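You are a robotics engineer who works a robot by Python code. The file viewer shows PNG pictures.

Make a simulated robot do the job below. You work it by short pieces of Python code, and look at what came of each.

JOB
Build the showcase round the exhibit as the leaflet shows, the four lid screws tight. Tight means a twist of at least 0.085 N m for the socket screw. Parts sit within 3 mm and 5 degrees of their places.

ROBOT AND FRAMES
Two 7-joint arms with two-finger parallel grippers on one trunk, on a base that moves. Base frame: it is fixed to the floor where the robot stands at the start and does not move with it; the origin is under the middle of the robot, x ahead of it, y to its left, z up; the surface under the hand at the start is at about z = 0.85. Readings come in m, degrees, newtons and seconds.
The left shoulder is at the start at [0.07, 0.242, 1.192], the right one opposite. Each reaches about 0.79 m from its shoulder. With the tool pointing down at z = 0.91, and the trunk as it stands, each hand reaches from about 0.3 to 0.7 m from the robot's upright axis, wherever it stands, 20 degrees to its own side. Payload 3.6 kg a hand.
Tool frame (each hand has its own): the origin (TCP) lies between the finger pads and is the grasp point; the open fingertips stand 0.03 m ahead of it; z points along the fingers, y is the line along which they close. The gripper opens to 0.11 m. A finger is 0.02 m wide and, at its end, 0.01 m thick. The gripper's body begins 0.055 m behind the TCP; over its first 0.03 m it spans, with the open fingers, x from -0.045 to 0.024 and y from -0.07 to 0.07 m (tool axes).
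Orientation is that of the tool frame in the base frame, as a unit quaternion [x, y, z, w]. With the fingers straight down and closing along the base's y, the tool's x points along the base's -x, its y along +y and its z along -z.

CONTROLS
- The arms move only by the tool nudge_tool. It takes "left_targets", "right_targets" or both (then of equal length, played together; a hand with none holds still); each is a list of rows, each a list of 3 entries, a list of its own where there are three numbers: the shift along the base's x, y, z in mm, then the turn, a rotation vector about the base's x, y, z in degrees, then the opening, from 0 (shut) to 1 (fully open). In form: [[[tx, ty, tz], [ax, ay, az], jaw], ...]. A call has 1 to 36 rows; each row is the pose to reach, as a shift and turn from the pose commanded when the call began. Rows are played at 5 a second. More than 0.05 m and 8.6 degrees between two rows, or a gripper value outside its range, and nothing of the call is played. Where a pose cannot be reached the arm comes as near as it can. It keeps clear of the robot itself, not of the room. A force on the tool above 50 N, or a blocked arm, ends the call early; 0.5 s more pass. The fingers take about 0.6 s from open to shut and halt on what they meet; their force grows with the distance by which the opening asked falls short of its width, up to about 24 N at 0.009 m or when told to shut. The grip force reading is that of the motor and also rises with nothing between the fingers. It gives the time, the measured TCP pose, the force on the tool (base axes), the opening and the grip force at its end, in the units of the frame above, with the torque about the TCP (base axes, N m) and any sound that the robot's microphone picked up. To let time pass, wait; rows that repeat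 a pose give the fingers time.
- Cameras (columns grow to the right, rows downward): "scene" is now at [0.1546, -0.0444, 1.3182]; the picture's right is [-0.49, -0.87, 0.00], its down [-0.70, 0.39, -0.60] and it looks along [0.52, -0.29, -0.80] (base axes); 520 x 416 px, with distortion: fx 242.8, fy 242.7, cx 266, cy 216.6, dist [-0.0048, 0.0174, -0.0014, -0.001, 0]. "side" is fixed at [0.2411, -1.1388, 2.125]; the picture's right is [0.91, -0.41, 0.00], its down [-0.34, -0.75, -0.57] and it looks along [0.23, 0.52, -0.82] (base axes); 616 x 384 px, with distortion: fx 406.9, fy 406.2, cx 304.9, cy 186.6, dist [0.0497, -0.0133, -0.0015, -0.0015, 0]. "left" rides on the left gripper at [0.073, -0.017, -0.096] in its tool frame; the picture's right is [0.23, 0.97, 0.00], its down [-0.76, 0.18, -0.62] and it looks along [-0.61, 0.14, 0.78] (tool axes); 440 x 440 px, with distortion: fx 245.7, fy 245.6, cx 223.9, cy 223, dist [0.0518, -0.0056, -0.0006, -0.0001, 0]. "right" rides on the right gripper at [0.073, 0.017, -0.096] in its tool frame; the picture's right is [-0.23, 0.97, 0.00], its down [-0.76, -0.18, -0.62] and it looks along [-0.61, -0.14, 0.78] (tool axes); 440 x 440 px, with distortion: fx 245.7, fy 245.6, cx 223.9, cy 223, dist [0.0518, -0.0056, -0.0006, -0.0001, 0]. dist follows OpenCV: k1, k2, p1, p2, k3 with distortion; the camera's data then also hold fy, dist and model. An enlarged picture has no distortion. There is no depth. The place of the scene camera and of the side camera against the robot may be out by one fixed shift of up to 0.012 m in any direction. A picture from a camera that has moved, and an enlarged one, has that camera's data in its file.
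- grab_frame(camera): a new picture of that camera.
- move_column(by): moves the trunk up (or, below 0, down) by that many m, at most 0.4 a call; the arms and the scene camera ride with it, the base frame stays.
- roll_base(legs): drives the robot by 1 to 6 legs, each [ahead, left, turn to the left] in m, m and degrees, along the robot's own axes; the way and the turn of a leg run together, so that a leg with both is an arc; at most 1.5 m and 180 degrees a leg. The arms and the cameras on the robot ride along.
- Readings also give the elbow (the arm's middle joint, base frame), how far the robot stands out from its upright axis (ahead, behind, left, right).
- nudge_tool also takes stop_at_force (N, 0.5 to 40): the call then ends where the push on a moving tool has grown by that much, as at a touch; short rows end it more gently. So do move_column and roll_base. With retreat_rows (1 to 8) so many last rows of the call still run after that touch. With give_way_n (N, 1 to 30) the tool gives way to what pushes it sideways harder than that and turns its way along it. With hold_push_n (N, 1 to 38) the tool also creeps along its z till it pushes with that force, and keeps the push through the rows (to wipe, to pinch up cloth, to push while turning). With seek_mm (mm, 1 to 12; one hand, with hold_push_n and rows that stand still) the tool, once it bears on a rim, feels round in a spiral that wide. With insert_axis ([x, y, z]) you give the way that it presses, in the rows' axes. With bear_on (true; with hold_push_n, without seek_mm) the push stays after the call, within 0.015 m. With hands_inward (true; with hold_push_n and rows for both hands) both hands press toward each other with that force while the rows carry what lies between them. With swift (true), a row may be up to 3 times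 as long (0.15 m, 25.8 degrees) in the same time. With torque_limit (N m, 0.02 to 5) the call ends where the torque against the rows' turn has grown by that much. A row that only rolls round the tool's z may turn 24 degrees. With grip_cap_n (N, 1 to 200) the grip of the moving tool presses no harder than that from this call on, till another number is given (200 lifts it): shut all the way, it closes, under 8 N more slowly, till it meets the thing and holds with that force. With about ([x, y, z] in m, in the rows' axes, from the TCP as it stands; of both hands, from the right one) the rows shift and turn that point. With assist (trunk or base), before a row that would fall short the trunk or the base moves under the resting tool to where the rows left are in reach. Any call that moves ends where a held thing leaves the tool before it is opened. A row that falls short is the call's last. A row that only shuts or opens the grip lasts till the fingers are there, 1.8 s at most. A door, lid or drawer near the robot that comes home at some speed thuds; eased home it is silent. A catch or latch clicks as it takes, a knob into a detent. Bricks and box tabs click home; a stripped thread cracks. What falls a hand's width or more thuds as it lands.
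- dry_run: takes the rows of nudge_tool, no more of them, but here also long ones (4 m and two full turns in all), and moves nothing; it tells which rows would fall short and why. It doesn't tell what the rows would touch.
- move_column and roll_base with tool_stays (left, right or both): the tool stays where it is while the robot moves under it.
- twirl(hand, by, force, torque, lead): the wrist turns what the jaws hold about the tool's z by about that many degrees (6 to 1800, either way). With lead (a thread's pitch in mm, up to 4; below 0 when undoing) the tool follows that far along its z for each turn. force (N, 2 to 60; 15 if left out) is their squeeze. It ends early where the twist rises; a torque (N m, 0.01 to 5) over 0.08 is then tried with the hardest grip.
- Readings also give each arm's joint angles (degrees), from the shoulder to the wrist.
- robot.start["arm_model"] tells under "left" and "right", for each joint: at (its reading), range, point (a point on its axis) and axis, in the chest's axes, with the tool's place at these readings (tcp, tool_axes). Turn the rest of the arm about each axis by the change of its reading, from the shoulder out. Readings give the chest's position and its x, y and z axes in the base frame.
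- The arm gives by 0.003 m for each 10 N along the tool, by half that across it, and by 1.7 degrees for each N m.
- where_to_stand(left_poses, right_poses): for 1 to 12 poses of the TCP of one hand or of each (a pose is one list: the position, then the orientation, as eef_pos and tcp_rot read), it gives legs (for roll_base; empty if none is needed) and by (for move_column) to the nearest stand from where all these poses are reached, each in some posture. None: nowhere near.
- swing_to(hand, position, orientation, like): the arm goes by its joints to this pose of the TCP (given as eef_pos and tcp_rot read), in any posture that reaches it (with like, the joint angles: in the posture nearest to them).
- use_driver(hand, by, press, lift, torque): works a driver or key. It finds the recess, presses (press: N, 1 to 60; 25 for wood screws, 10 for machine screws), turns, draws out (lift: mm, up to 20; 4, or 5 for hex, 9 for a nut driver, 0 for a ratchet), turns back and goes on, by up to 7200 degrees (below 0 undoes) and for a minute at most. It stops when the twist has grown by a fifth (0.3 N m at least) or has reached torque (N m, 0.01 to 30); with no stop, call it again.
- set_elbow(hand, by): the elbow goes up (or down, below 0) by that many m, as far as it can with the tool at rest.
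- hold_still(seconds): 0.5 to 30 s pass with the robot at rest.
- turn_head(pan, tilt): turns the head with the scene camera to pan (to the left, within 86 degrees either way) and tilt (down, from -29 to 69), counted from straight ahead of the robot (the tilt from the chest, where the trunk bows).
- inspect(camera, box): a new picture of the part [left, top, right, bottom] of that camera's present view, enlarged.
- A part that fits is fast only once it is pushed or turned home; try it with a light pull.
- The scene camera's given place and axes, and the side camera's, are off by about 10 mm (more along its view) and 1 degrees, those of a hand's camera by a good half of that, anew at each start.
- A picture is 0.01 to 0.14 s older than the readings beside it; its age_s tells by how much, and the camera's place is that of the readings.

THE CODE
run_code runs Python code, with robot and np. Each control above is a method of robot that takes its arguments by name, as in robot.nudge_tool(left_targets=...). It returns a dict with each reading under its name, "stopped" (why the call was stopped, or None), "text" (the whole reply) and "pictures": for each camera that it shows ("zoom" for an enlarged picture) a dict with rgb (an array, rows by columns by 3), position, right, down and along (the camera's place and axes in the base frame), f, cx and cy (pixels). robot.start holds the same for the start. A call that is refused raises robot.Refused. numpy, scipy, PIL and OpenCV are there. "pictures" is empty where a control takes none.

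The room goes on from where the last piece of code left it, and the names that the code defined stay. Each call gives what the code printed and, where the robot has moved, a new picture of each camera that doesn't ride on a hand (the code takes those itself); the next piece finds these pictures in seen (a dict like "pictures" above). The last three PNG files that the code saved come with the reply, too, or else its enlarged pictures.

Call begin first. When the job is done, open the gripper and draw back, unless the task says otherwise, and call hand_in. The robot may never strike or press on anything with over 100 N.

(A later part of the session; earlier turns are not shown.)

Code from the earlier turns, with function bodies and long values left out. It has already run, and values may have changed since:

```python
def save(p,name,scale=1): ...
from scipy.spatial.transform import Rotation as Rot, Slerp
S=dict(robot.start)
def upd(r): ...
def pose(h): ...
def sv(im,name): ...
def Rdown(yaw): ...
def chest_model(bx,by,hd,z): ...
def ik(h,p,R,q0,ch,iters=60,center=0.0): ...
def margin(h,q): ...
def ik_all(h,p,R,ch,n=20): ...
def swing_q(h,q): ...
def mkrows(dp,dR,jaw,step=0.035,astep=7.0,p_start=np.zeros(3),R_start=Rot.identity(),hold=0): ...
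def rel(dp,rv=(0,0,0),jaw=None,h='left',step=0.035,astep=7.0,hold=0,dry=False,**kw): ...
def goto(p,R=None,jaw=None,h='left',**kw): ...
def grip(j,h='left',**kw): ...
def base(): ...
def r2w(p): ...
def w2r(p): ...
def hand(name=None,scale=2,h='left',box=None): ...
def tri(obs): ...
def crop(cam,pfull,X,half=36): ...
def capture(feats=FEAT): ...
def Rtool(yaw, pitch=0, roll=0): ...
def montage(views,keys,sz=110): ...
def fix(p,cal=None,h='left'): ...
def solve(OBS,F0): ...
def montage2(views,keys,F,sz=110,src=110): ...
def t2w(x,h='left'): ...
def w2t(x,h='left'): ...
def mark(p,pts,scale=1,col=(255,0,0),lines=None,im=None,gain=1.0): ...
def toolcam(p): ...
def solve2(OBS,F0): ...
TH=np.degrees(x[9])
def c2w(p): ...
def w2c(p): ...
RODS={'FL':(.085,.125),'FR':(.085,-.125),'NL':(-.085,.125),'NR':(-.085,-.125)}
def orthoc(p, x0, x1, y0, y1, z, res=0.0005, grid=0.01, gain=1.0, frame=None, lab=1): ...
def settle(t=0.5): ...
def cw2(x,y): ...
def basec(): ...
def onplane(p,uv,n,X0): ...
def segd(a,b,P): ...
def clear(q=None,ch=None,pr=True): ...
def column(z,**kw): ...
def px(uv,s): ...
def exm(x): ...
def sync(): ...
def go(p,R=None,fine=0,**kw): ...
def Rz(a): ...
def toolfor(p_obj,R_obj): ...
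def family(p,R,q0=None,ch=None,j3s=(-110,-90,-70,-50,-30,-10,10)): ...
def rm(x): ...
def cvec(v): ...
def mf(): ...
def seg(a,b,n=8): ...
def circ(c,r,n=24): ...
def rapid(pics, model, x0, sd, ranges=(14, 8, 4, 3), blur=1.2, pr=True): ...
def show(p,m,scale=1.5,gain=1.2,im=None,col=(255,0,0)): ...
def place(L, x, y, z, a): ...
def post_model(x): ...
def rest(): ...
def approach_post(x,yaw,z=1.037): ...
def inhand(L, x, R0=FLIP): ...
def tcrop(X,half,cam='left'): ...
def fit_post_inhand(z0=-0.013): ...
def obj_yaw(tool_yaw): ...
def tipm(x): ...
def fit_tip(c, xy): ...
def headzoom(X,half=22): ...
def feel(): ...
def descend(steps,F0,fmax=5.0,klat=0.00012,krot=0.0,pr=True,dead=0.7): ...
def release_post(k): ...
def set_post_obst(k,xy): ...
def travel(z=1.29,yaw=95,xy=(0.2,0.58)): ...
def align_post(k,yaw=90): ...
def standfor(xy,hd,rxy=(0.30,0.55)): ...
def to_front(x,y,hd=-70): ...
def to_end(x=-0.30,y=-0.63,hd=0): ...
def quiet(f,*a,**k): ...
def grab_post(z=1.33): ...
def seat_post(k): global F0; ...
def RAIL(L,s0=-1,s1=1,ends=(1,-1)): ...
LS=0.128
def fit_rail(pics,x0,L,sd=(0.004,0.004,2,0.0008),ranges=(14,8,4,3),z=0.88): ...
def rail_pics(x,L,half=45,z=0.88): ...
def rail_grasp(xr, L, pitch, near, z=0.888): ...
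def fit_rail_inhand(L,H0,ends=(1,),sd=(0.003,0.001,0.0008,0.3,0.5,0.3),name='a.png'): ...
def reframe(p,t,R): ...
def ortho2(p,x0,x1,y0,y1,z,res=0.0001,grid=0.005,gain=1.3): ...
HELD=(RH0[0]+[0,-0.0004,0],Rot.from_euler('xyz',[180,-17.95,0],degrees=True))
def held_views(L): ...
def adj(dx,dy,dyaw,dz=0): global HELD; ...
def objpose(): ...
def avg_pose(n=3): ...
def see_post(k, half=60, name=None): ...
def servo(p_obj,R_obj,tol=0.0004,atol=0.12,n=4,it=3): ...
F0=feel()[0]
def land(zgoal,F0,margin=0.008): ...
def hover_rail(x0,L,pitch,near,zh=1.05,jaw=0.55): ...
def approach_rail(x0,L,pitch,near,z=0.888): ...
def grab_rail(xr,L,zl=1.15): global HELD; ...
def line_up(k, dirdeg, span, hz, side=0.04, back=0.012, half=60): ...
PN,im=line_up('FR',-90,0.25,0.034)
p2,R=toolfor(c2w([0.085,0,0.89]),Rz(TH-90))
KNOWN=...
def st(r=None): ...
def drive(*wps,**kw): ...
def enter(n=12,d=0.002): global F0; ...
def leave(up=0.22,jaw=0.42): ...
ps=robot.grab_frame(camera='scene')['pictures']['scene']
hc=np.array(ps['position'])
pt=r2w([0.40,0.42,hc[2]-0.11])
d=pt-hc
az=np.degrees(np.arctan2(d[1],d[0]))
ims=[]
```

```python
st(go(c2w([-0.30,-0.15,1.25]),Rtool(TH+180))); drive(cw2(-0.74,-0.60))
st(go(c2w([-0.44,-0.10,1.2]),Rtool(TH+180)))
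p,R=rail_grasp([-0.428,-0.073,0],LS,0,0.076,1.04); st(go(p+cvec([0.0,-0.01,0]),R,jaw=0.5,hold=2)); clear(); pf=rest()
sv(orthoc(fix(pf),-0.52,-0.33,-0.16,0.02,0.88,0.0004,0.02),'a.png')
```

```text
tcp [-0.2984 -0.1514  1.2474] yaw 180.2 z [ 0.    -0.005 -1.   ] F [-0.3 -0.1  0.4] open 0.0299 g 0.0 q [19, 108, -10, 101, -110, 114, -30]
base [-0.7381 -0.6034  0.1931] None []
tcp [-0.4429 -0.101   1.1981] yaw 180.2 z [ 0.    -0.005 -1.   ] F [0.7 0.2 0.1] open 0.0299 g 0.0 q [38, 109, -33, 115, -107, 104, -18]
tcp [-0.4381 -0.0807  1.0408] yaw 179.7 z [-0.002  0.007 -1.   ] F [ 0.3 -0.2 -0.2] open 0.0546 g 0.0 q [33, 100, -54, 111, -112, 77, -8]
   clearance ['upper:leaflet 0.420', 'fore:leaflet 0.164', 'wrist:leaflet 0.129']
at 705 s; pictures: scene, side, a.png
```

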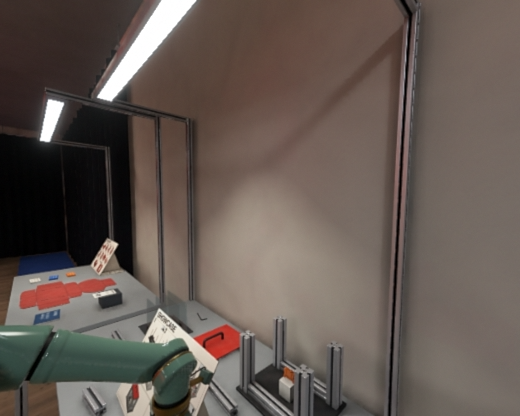

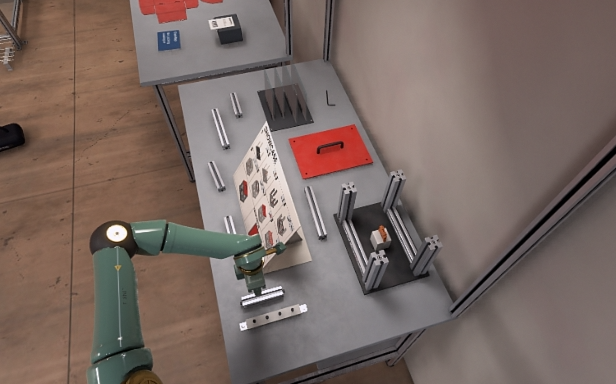

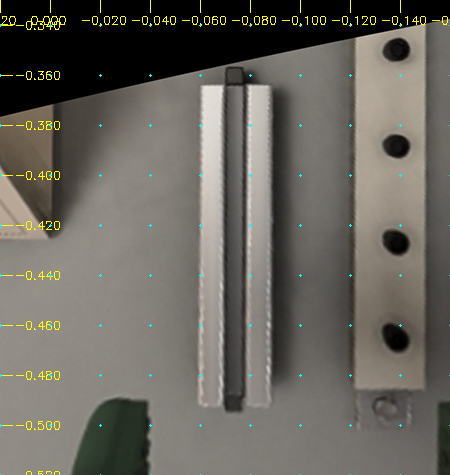

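```python
upd(robot.turn_head(pan=50,tilt=42))
xr=approach_rail([-0.428,-0.0742,-0.3],LS,0,0.074,z=0.887)
```

```text
fit [-0.4282 -0.0745 -0.3784  0.8805] inliers 62/136
  fit [-0.428  -0.0741 -0.2396  0.8772] inliers 32/68
tcp [-0.4373 -0.0769  0.8875] yaw 179.7 z [ 0.004  0.    -1.   ] F [-0.1  0.1 -0.4] open 0.0546 g 0.1 q [25, 82, -61, 94, -119, 61, -3]
   clearance ['upper:leaflet 0.344', 'fore:leaflet 0.094', 'wrist:leaflet 0.066']
at 712 s; pictures: scene, side, a.png
```

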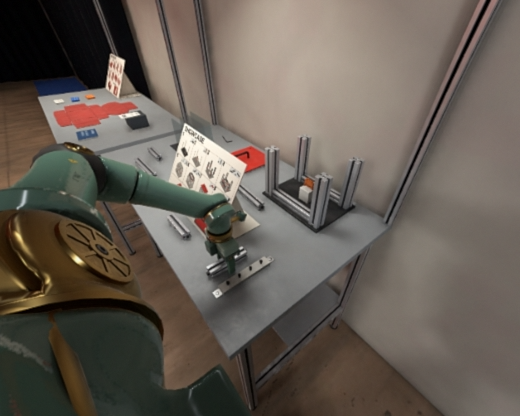

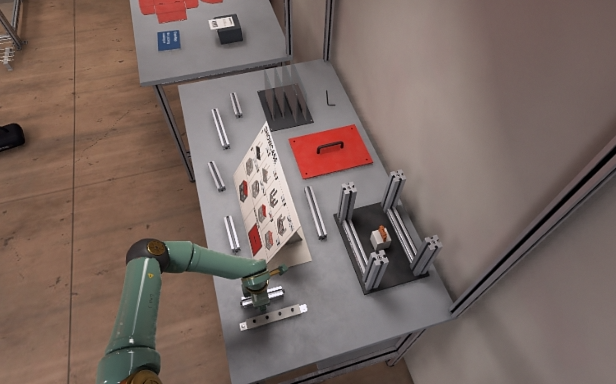

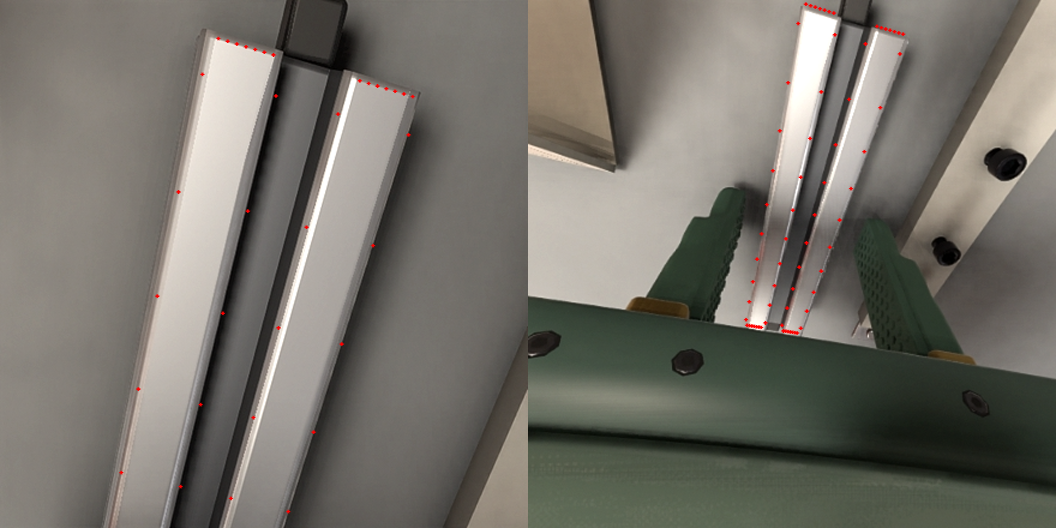

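```python
rel(cvec([0,0.002,0]),hold=2); grab_rail(xr,LS,1.16)
```

```text
tcp [-0.4357 -0.0743  0.8879] yaw 179.8 z [-0.002 -0.006 -1.   ] F [-0.5 -0.9  0.8] open 0.0296 g 23.9 q [25, 82, -61, 93, -118, 61, -5]
[ 0.0082 -0.0012  0.0086] [-179.6506    0.2165    0.1773]
tcp [-0.4355 -0.073   1.1592] yaw 179.8 z [-0.004 -0.006 -1.   ] F [ 0.1 -1.  -2.1] open 0.0296 g 23.7 q [38, 107, -40, 110, -108, 97, -21]
[-0.2381 -0.0305 -0.4   ]
at 720 s; pictures: scene, side, a.png
```

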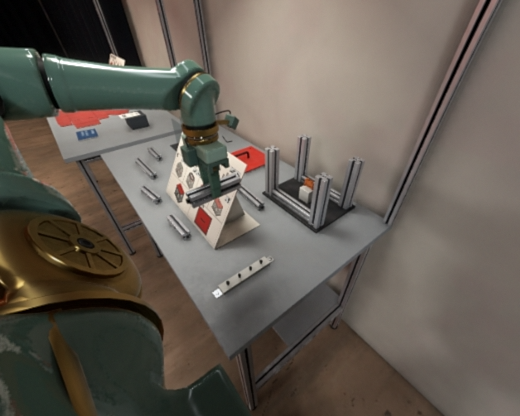

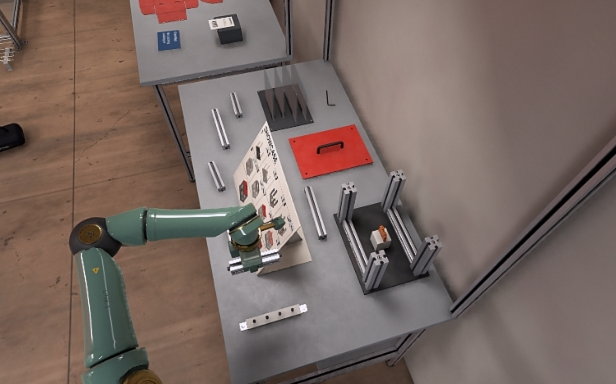

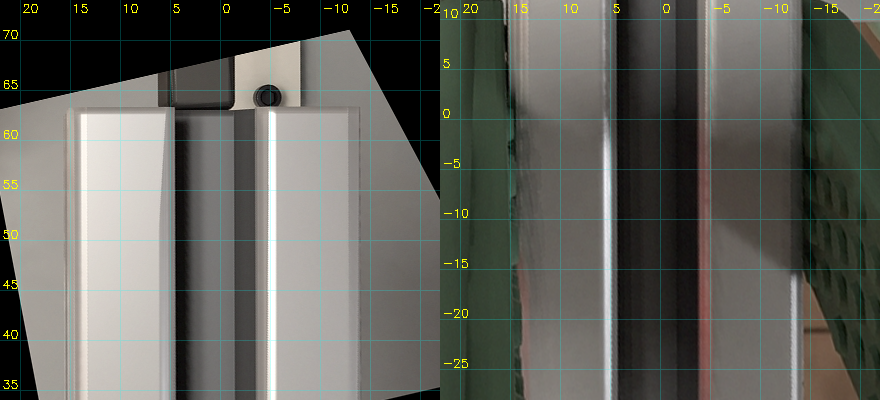

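```python
adj(-0.0008,0.0003,0.25)
st(go(r2w([0.20,0.56,1.2]),Rtool(TH+180))); drive(cw2(-0.5,-0.72),cw2(-0.24,-0.72))
PN,im=line_up('FR',0,0.17,0.034,back=0.025); sv(im,'a.png')
p2,R=toolfor(c2w([0.0,-0.125,0.89]),Rz(TH)); print(goto(p2,Rz(20)*R,dry=True)['text'])
upd(robot.turn_head(pan=62,tilt=42)); save(headzoom(c2w([0.0,-0.125,1.07]),45),'c.png',1.4)
```

```text
tcp [-0.541  -0.0433  1.2004] yaw 179.7 z [-0.004  0.003 -1.   ] F [ 0.1  0.3 -1.3] open 0.0296 g 24.5 q [50, 129, -57, 118, -96, 91, -33]
base [-0.2392 -0.7147  0.5931] None []
tcp [ 0.0184 -0.1687  1.1083] yaw 179.9 z [-0.001  0.007 -1.   ] F [ 0.2  0.3 -1.2] open 0.0296 g 23.4 q [44, 111, -59, 113, -105, 82, -19]
   clearance ['upper:framepost 0.282', 'fore:wall 0.103', 'wrist:wall 0.106']
  fit [ 0.0847 -0.1248 -0.1295  1.06  ] inliers 26/56
post [ 0.0843 -0.1246  1.0598]
  err mm [ 0.17 -0.31  1.55] deg [ 0.12 -0.09 -0.04]
  err mm [ 0.47 -0.06 -0.14] deg [ 0.09 -0.1  -0.03]
every row is in reach
at 740 s; pictures: scene, side, a.png, c.png
```

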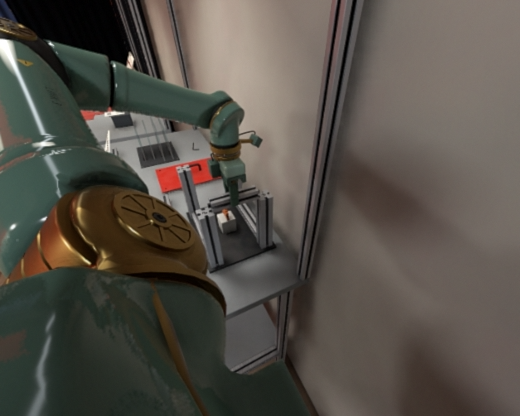

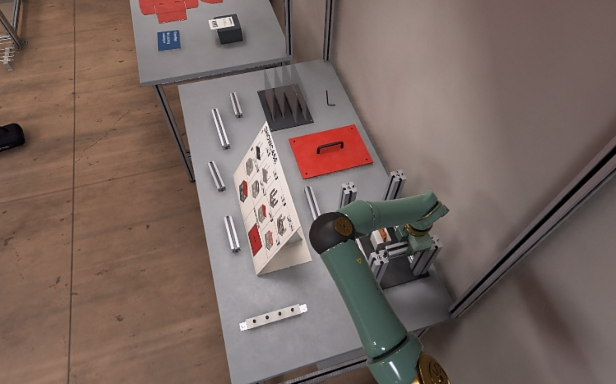

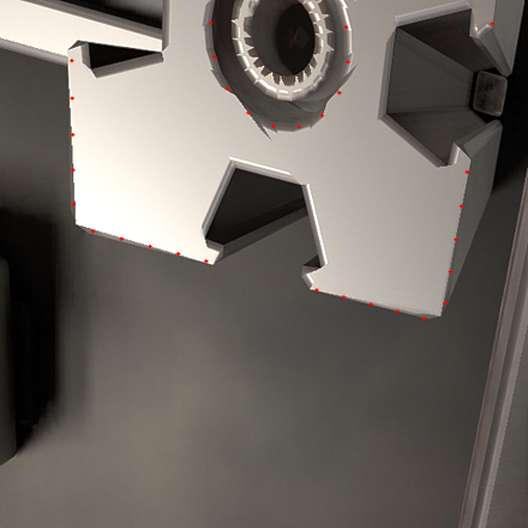

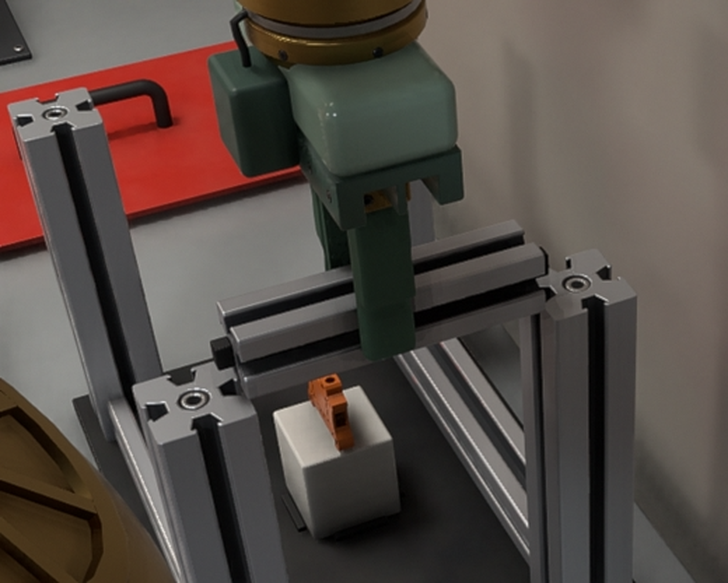

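```python
def twist(total=20,n=5):
    global HELD
    p0,R0=pose('left'); ob=(t2w(HELD[0]),R0*HELD[1])
    rel([0,0,0],jaw=0.0,hold=5,grip_cap_n=6); print('cap',S['left_grasp_force'],S['left_opening'])
    for i in range(n):
        r=rel([0,0,0],[0,0,total/n],astep=1.0,hold=3); sync(); f,t=feel(); print('  ',(f-F0).round(1),t.round(2),S['left_opening'],S['left_grasp_force'],r.get('stopped'))
        if abs(t[2])>0.9 or r.get('stopped'): return False
        corr=np.r_[(f-F0)[:2],0]; corr=np.where(np.abs(corr)>0.8,corr,0)*0.00012
        if corr.any(): rel(cvec(corr))
    sync(); p0,R0=pose('left'); HELD=(w2t(ob[0]),R0.inv()*ob[1]); return True
if enter():
    descend([0.017]*3,F0); clear(); print(twist())
    sv(np.hstack([mark(rest(),[],1.2,gain=1.3),mark(headzoom(c2w([0.0,-0.125,1.07]),55),[],528/417)[:528]]),'a.png')
```

```text
entered [ 0.0007 -0.1249  1.0702] [-0.2  0.1  0. ] [0.03 0.02 0.05]
   [-0.0002 -0.1255  1.0542] [-0.3 -0.1  0.2] [-0.02 -0.01  0.06]
   [ 0.0002 -0.1247  1.0366] [ 0.7 -0.3  0.6] [0.02 0.02 0.05]
   [ 0.001  -0.1259  1.0194] [-0.  -0.7 -0.1] [-0.    0.02  0.1 ]
   clearance ['upper:leaflet 0.266', 'fore:NR 0.121', 'wrist:NR 0.054']
cap 7.6 0.0297
   [-0.5 -0.6 -0.6] [-0.    0.01 -0.27] 0.0305 7.0 None
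   [-0.3 -0.6  0. ] [-0.01 -0.   -0.14] 0.0323 7.3 None
   [ 0.4  0.8 -0.4] [-0.01 -0.   -0.28] 0.0339 6.8 None
   [-0.3 -0.7 -0.9] [-0.03  0.02 -0.36] 0.0359 7.4 None
   [-0.3 -0.3 -0.5] [ 0.   -0.02 -0.39] 0.0379 6.9 None
True
at 766 s; pictures: scene, side, a.png
```

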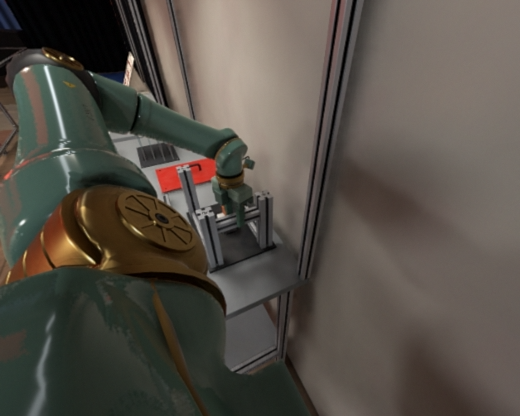

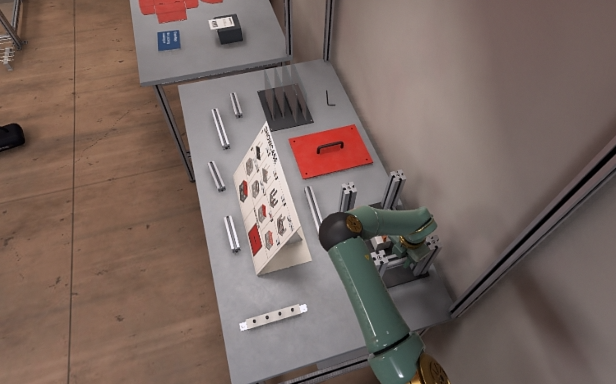

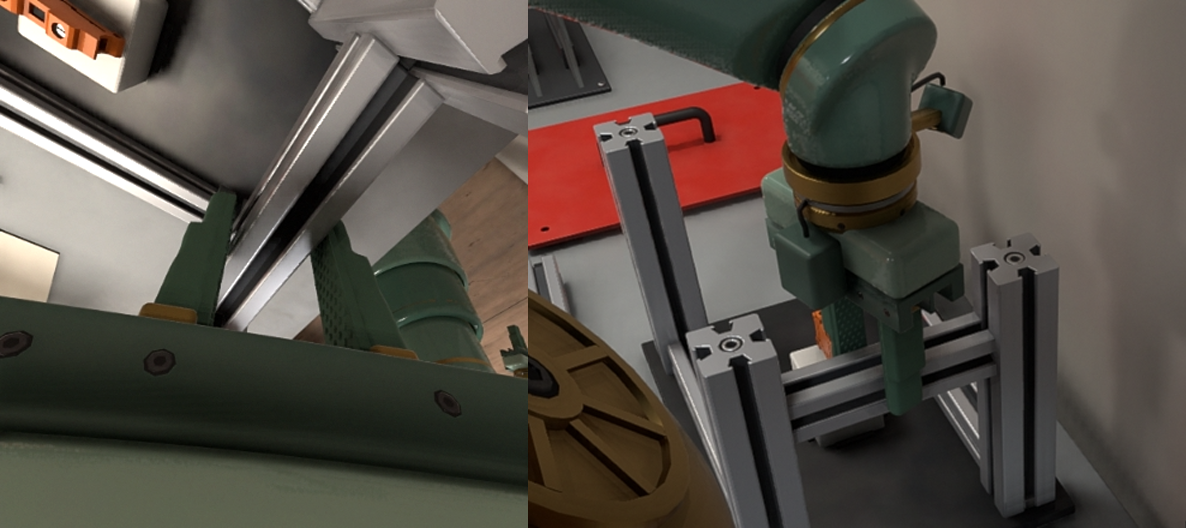

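```python
ok=descend([0.01]*8,F0,fmax=5); clear(); print(ok)
sv(np.hstack([mark(rest(),[],1.2,gain=1.3),mark(headzoom(c2w([0.0,-0.125,1.03]),55),[],528/417)[:528]]),'a.png')
```

```text
[ 0.0006 -0.1257  1.0104] [ 0.9 -0.8  1.7] [-0.01 -0.02 -0.32]
   [ 0.     -0.1261  0.9986] [ 1.7 -1.5  1.2] [-0.01 -0.06 -0.29]
   [ 0.0006 -0.1255  0.9882] [ 0.5 -0.9  1.1] [-0.   -0.04 -0.31]
   [-0.0003 -0.1256  0.9791] [ 1.3 -1.5  1.3] [-0.05 -0.01 -0.33]
   [ 0.0009 -0.1249  0.9699] [ 0.1 -0.5  0.8] [ 0.   -0.02 -0.33]
   [ 0.0005 -0.1256  0.9591] [0.2 2.3 1.4] [ 0.05  0.03 -0.27]
   [ 0.0006 -0.1263  0.9491] [0.3 0.2 0.6] [ 0.03  0.   -0.32]
   [ 0.0007 -0.1258  0.9371] [-0.3 -0.4  0.6] [ 0.01  0.01 -0.32]
   clearance ['upper:NR 0.236', 'fore:NR 0.051', 'wrist:NR 0.017']
True
at 778 s; pictures: scene, side, a.png
```

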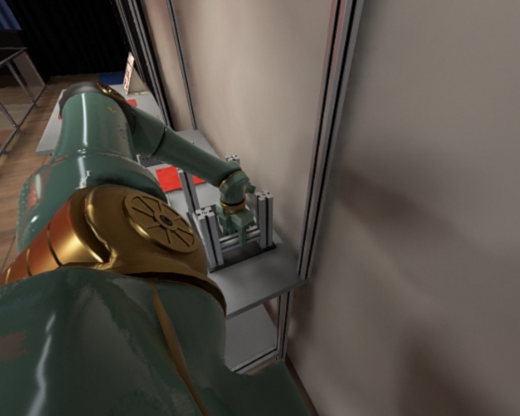

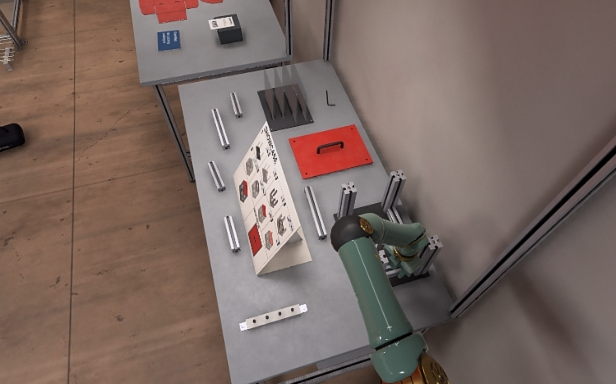

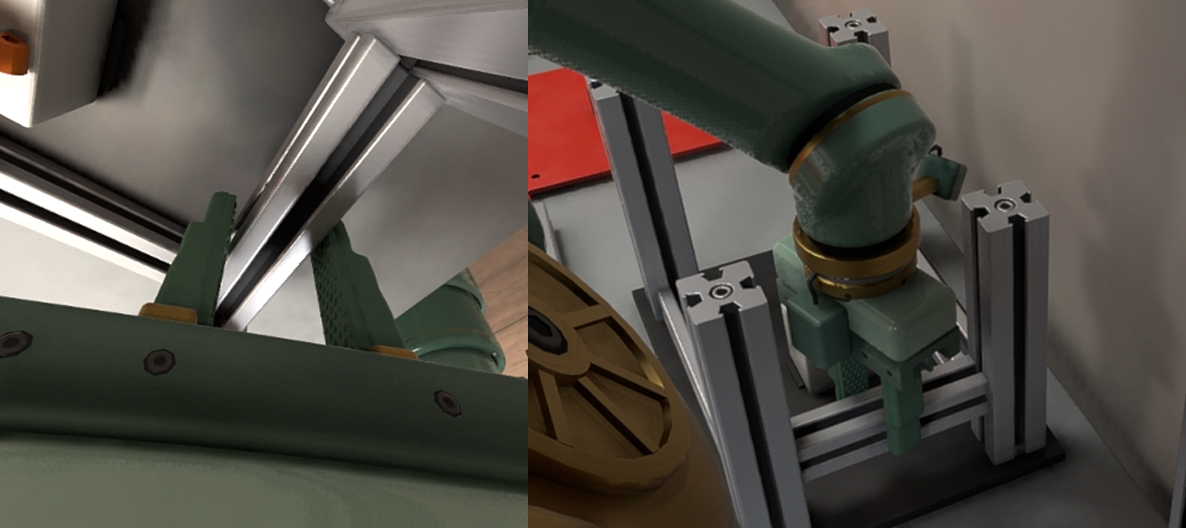

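```python
ok=descend([0.01]*3,F0,fmax=5); clear()
if ok and land(0.89,F0+[0,0,0.8]):
    leave(0.22,0.5)
```

```text
[ 0.0007 -0.125   0.9282] [1.5 2.  1.1] [ 0.06  0.02 -0.22]
   [ 0.0005 -0.1257  0.9189] [0.  0.2 0.7] [ 0.02  0.01 -0.33]
   [ 0.0012 -0.1254  0.9085] [-0.2  0.3  1.5] [-0.    0.03 -0.29]
   clearance ['upper:NR 0.215', 'fore:NR 0.030', 'wrist:NR 0.017']
   clearance ['upper:NR 0.208', 'fore:NR 0.024', 'wrist:NR 0.017']
landed [ 0.0012 -0.126   0.8913] [[-1.07, -0.31, 5.82], [0.0, 0.05, -0.31]]
tcp [-0.0064 -0.1246  0.9016] yaw 199.7 z [-0.007 -0.004 -1.   ] F [-0.7 -0.3 -0.3] open 0.0548 g 0.0 q [38, 93, -84, 91, -100, 49, 4]
tcp [-0.0077 -0.1249  1.1177] yaw 199.7 z [-0.007 -0.004 -1.   ] F [-0.2 -0.4  0.4] open 0.0548 g 0.0 q [43, 116, -62, 107, -98, 80, -10]
at 801 s; pictures: scene, side, a.png
```

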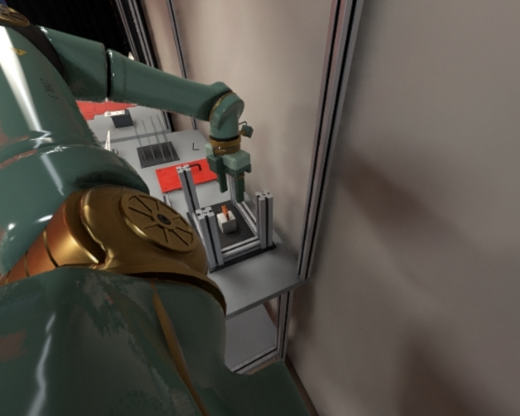

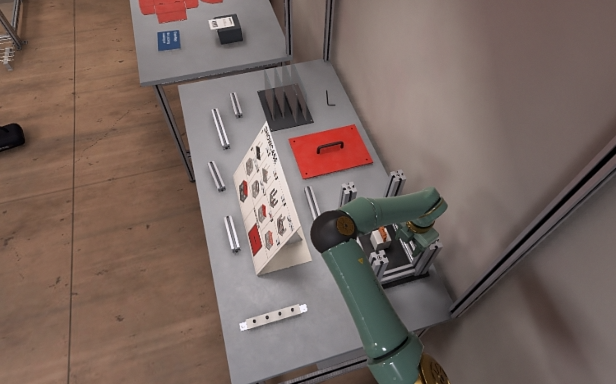

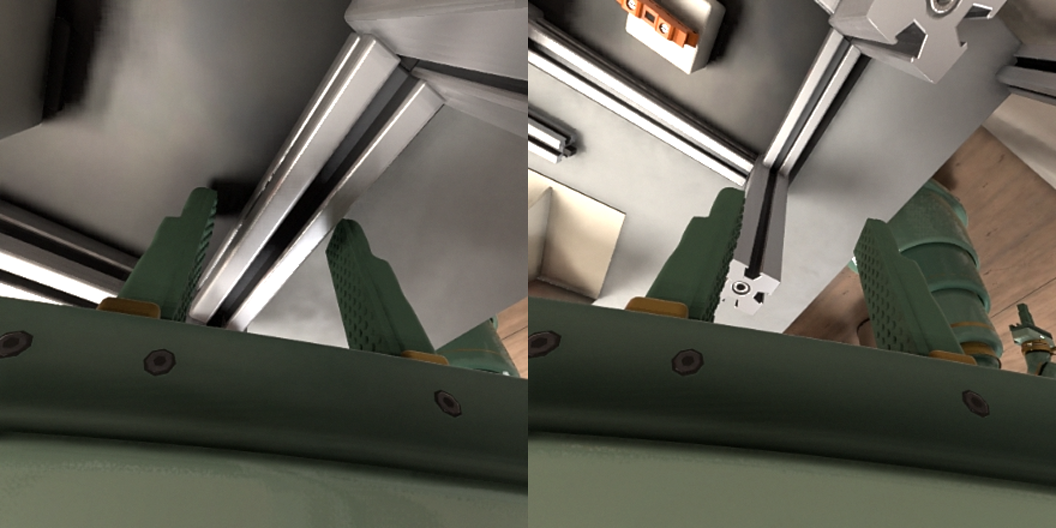

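```python
rel([0,0,0.03],grip_cap_n=200)
travel(1.25,120,(0.22,0.57)); quiet(to_front,*standfor((-0.48,0.18),-70)); print(basec())
st(go(c2w([-0.50,0.17,1.2]),Rtool(TH+90)))
st(go(c2w([-0.49,0.17,1.05]),Rtool(TH+90),jaw=0.48,hold=2)); clear(); pf=rest()
sv(orthoc(fix(pf),-0.55,-0.38,0.08,0.28,0.88,0.0004,0.02),'a.png')
```

```text
tcp [-0.0253 -0.1428  1.2513] yaw 120.6 z [-0.001 -0.003 -1.   ] F [-0.1 -0.3 -0.2] open 0.0548 g 0.0 q [41, 129, -45, 108, -90, 97, -100]
[ -1.1023   0.2741 -70.1069]
tcp [-0.5009  0.1721  1.2017] yaw 90.0 z [ 0.004 -0.002 -1.   ] F [0.1 0.2 0.1] open 0.0548 g 0.0 q [27, 114, -29, 109, -99, 96, -42]
tcp [-0.4904  0.1691  1.048 ] yaw 90.0 z [-0.001  0.    -1.   ] F [ 0.5  0.2 -0.5] open 0.0533 g 0.0 q [23, 100, -43, 106, -108, 77, -32]
   clearance ['upper:leaflet 0.314', 'fore:leaflet 0.192', 'wrist:leaflet 0.159']
at 824 s; pictures: scene, side, a.png
```

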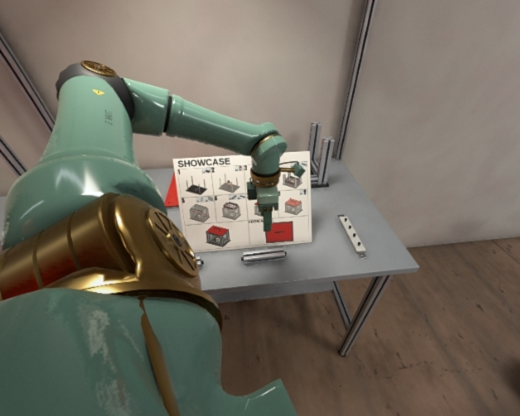

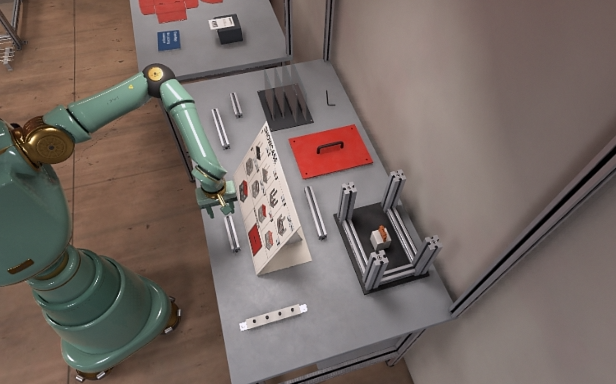

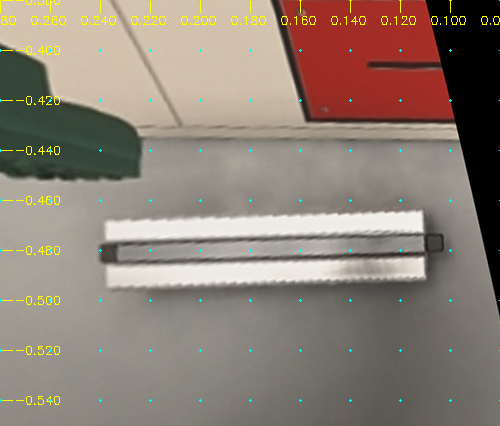

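```python
grip(0.42)
xr=approach_rail([-0.479,0.174,-88],LS,0,0.074,z=0.887); print(xr)
```

```text
fit [ -0.4785   0.175  -88.079    0.8783] inliers 59/136
  fit [ -0.4799   0.1743 -88.1491   0.88  ] inliers 32/68
tcp [-0.4793  0.1849  0.8875] yaw 91.9 z [-0.004 -0.005 -1.   ] F [-0.1 -0.3 -0.5] open 0.0459 g 0.0 q [16, 82, -51, 89, -115, 61, -29]
   clearance ['upper:leaflet 0.249', 'fore:leaflet 0.106', 'wrist:leaflet 0.075']
[ -0.4799   0.1743 -88.079    0.88  ]
at 829 s; pictures: scene, side, a.png
```

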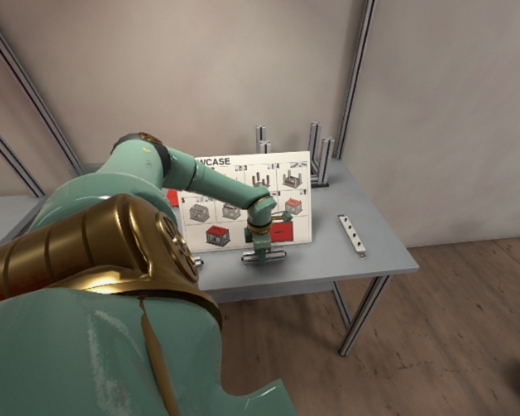

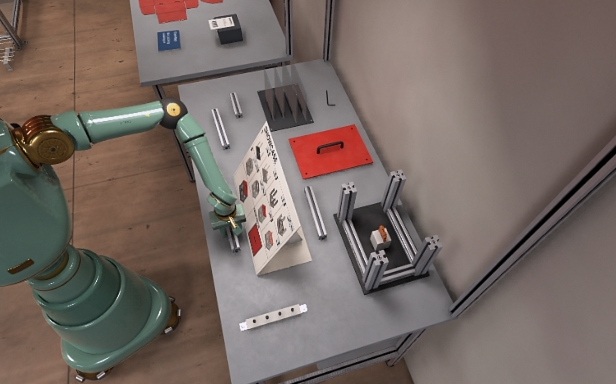

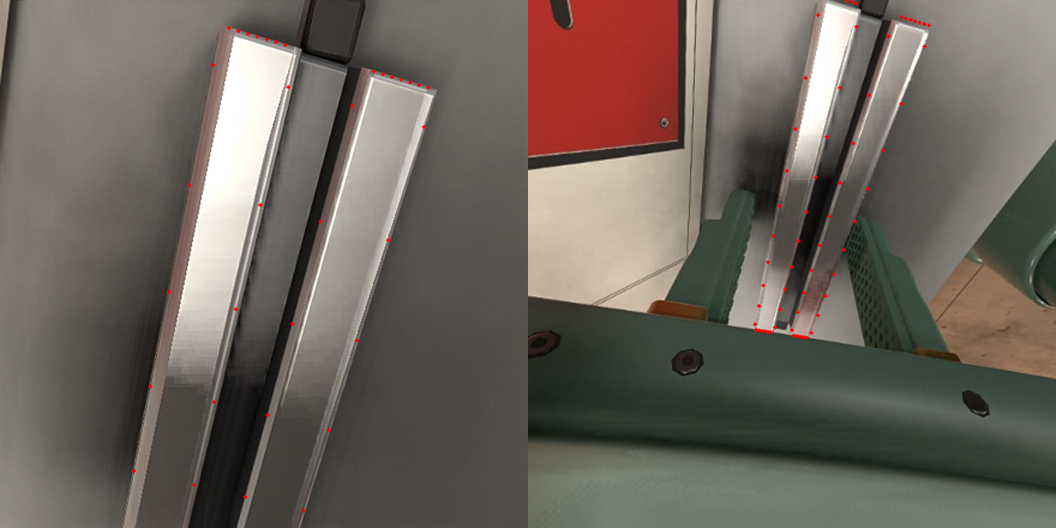

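```python
grab_rail(xr,LS,1.2)
```

```text
tcp [-0.4788  0.1849  0.8876] yaw 91.9 z [-0.003 -0.003 -1.   ] F [ 0.4 -0.6 -0.1] open 0.0293 g 24.2 q [16, 82, -51, 89, -115, 61, -29]
[0.0115 0.0013 0.0085] [-179.8134   -0.221    -0.0539]
tcp [-0.4798  0.1851  1.1976] yaw 91.9 z [-0.003 -0.003 -1.   ] F [-0.2 -0.9 -1.9] open 0.0293 g 23.8 q [25, 117, -32, 105, -94, 91, -45]
[ 0.2923  0.1584 -0.77  ]
at 836 s; pictures: scene, side, a.png
```

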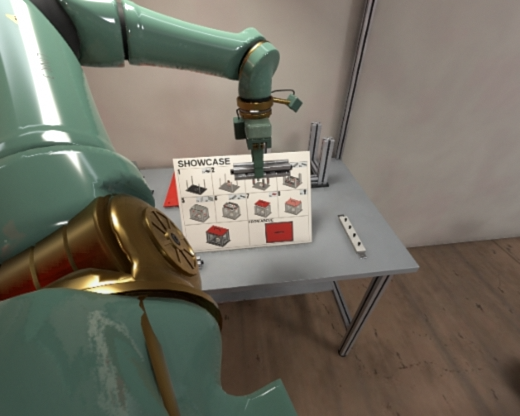

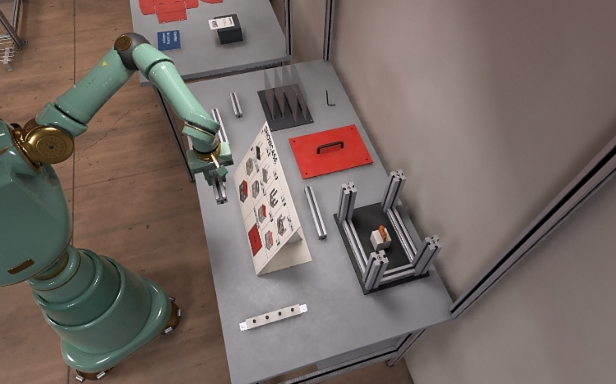

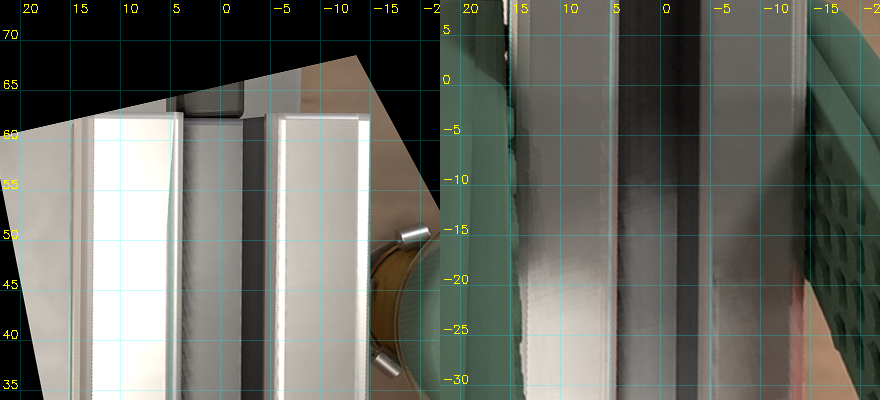

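```python
adj(-0.0013,0.00005,-0.33)
st(go(r2w([0.27,0.55,1.21]),Rtool(TH+180))); drive(cw2(-0.80,0.2),(TH-72,),cw2(-0.722,0.19))
PN,im=line_up('FL',0,0.17,0.034,back=0.025); sv(im,'a.png')
p2,R=toolfor(c2w([0.0,0.125,0.89]),Rz(TH)); print(goto(p2,Rz(20)*R,dry=True)['text'])
ps=robot.grab_frame(camera='side')['pictures']['side']; save(crop('side',ps,c2w([0.0,0.125,1.07]),45),'c.png',1.3)
```

```text
tcp [-0.4927  0.2077  1.2101] yaw 180.2 z [ 0.001 -0.004 -1.   ] F [-0.7 -0.1 -1.4] open 0.0293 g 23.8 q [33, 120, -38, 110, -94, 93, 42]
base [ -0.7197   0.194  -71.8069] None []
tcp [0.014  0.0848 1.1081] yaw 180.3 z [ 0.005  0.002 -1.   ] F [-0.1 -0.4 -0.6] open 0.0293 g 24.0 q [11, 95, -18, 75, -113, 98, 25]
   clearance ['upper:leaflet 0.169', 'fore:wall 0.107', 'wrist:wall 0.110']
  fit [ 0.0843  0.1249 -0.9118  1.0594] inliers 21/56
post [0.0834 0.1252 1.0597]
  err mm [-0.1  -0.14  0.05] deg [-0.03  0.09  0.1 ]
every row is in reach
at 852 s; pictures: scene, side, a.png, c.png
```

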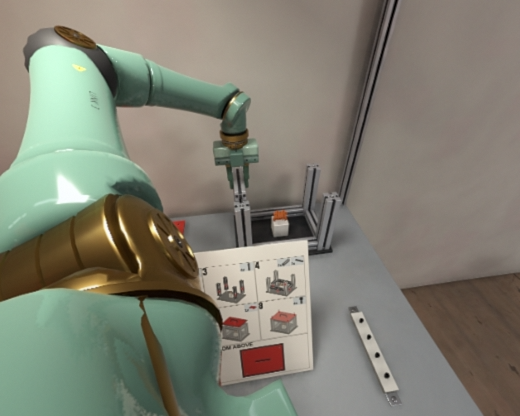

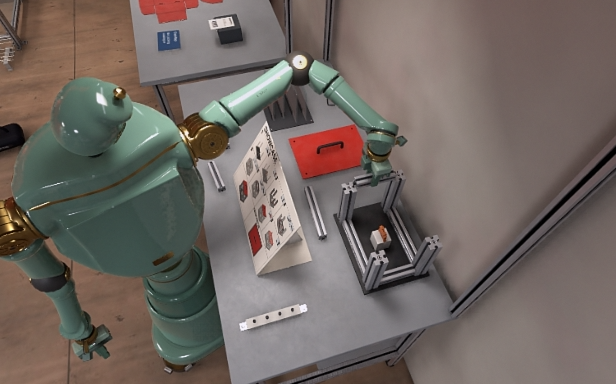

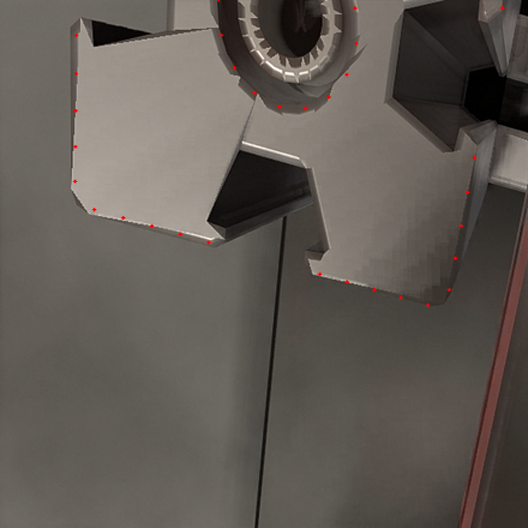

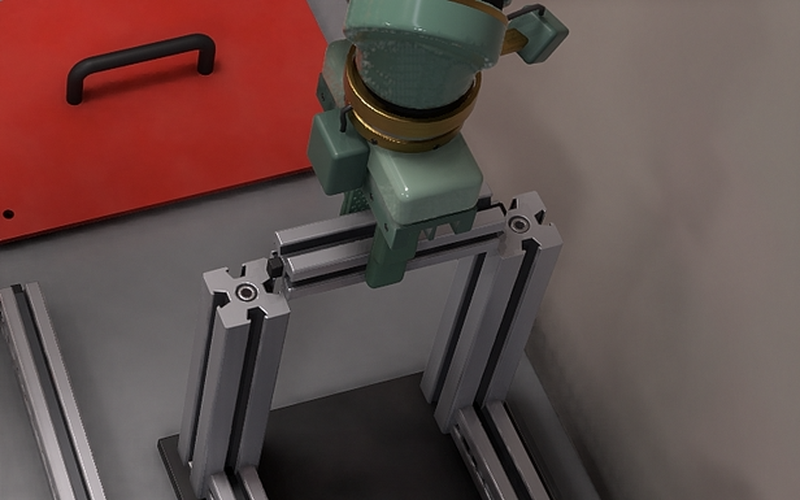

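```python
if enter():
    ok=descend([0.017]*3,F0,pr=False); clear()
    if ok and twist():
        ok=descend([0.01]*8,F0,fmax=5); clear(); print(ok)
ps=robot.grab_frame(camera='side')['pictures']['side']
sv(np.hstack([mark(rest(),[],1.2,gain=1.3),mark(crop('side',ps,c2w([0.0,0.125,1.05]),50),[],528/384)[:528]]),'a.png')
```

```text
entered [-0.0003  0.1243  1.0698] [0.3 0.1 0.2] [ 0.04 -0.01  0.02]
   clearance ['upper:leaflet 0.177', 'fore:NL 0.120', 'wrist:NL 0.051']
cap 7.4 0.03
   [-0.9 -0.6  1.4] [-0.05 -0.03 -0.25] 0.031 7.5 None
   [-0.3 -0.2  1.4] [ 0.05 -0.02 -0.3 ] 0.0324 7.9 None
   [-0.5 -2.2 -0.1] [-0.1  -0.01 -0.25] 0.0342 6.8 None
   [-0.9 -0.4 -0.1] [ 0.02 -0.01 -0.34] 0.0363 7.3 None
   [-0.8 -2.1 -0.2] [-0.08 -0.02 -0.46] 0.0383 7.7 None
   [-0.002   0.1251  1.0085] [0.1 0.4 1. ] [ 0.01  0.01 -0.29]
   [-0.0015  0.1248  0.999 ] [-0.2  0.4  1. ] [ 0.    0.04 -0.29]
   [-0.0026  0.1247  0.9895] [0.6 0.6 1.2] [ 0.04  0.03 -0.32]
   [-0.0022  0.1252  0.9789] [-0.1  0.3  1.1] [ 0.01  0.02 -0.27]
   [-0.0013  0.1262  0.97  ] [-0.1  0.4  1. ] [ 0.    0.   -0.32]
   [-0.0017  0.1238  0.9597] [-0.6 -1.9  1.5] [-0.02 -0.01 -0.31]
   [-0.0008  0.1244  0.9485] [ 2.9 -0.6  1.9] [-0.03 -0.03 -0.28]
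   [-0.0024  0.1245  0.9383] [0.  0.1 0.6] [ 0.    0.   -0.31]
   clearance ['upper:leaflet 0.144', 'fore:NL 0.047', 'wrist:NL 0.011']
True
at 891 s; pictures: scene, side, a.png
```

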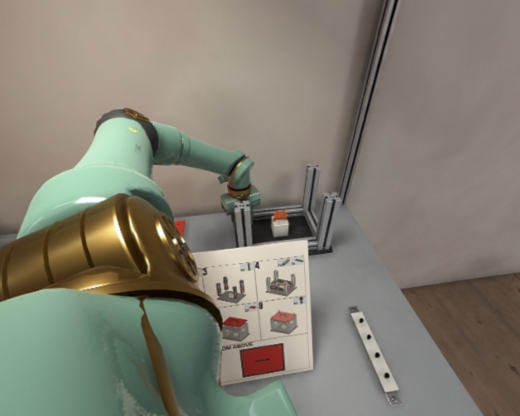

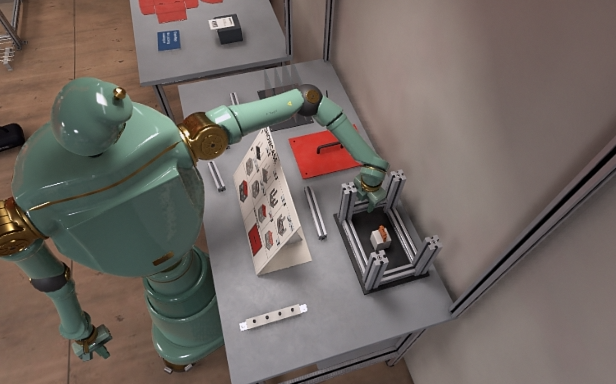

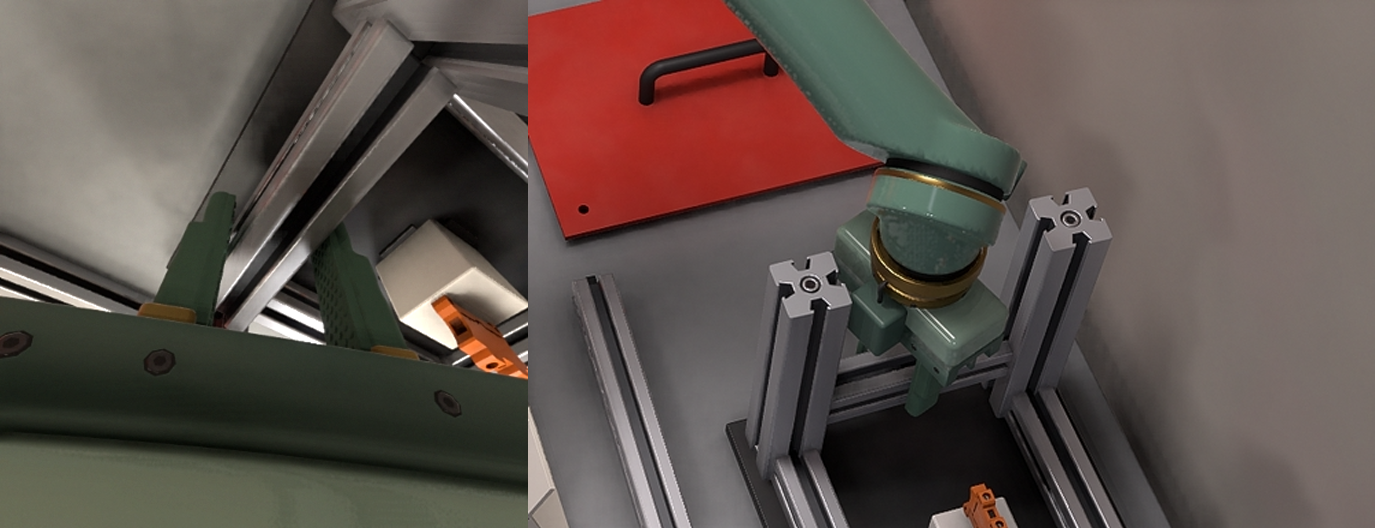

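```python
ok=descend([0.01]*3,F0,fmax=5); clear()
if ok and land(0.89,F0+[0,0,0.8]):
    leave(0.24,0.5); rel([0,0,0.02],grip_cap_n=200)
    st(go(c2w([-0.03,0.02,1.24]),Rtool(TH+90,10),jaw=1.0,hold=2)); pf=rest(); save(hand(box=[60,0,380,290]),'b.png',2)
```

```text
[-0.0024  0.1255  0.9282] [-0.3  0.3  1.5] [ 0.    0.05 -0.3 ]
   [-0.0014  0.1243  0.9184] [0.4 0.1 0.9] [-0.02  0.03 -0.25]
   [-0.0012  0.1255  0.9096] [-0.2 -0.1  1.4] [ 0.01 -0.04 -0.32]
   clearance ['upper:leaflet 0.127', 'fore:NL 0.024', 'wrist:NL 0.011']
   clearance ['upper:leaflet 0.120', 'fore:NL 0.016', 'wrist:NL 0.011']
landed [-0.001   0.1254  0.8924] [[-0.88, -0.61, 7.18], [-0.02, 0.01, -0.25]]
tcp [-0.0104  0.1241  0.8999] yaw 200.5 z [ 0.006  0.001 -1.   ] F [ 0.2 -0.2  0.2] open 0.0554 g 0.2 q [17, 82, -50, 68, -101, 63, 56]
tcp [-0.0108  0.1255  1.1367] yaw 200.5 z [ 0.006  0.001 -1.   ] F [-0.   0.1 -1.3] open 0.0554 g 0.1 q [19, 111, -40, 86, -90, 82, 50]
tcp [-0.0285  0.0206  1.2394] yaw 90.0 z [-0.    -0.17  -0.985] F [-1.1  0.6  0.5] open 0.1101 g 0.0 q [2, 114, -7, 80, -88, 92, -58]
at 920 s; pictures: scene, side, a.png, b.png
```

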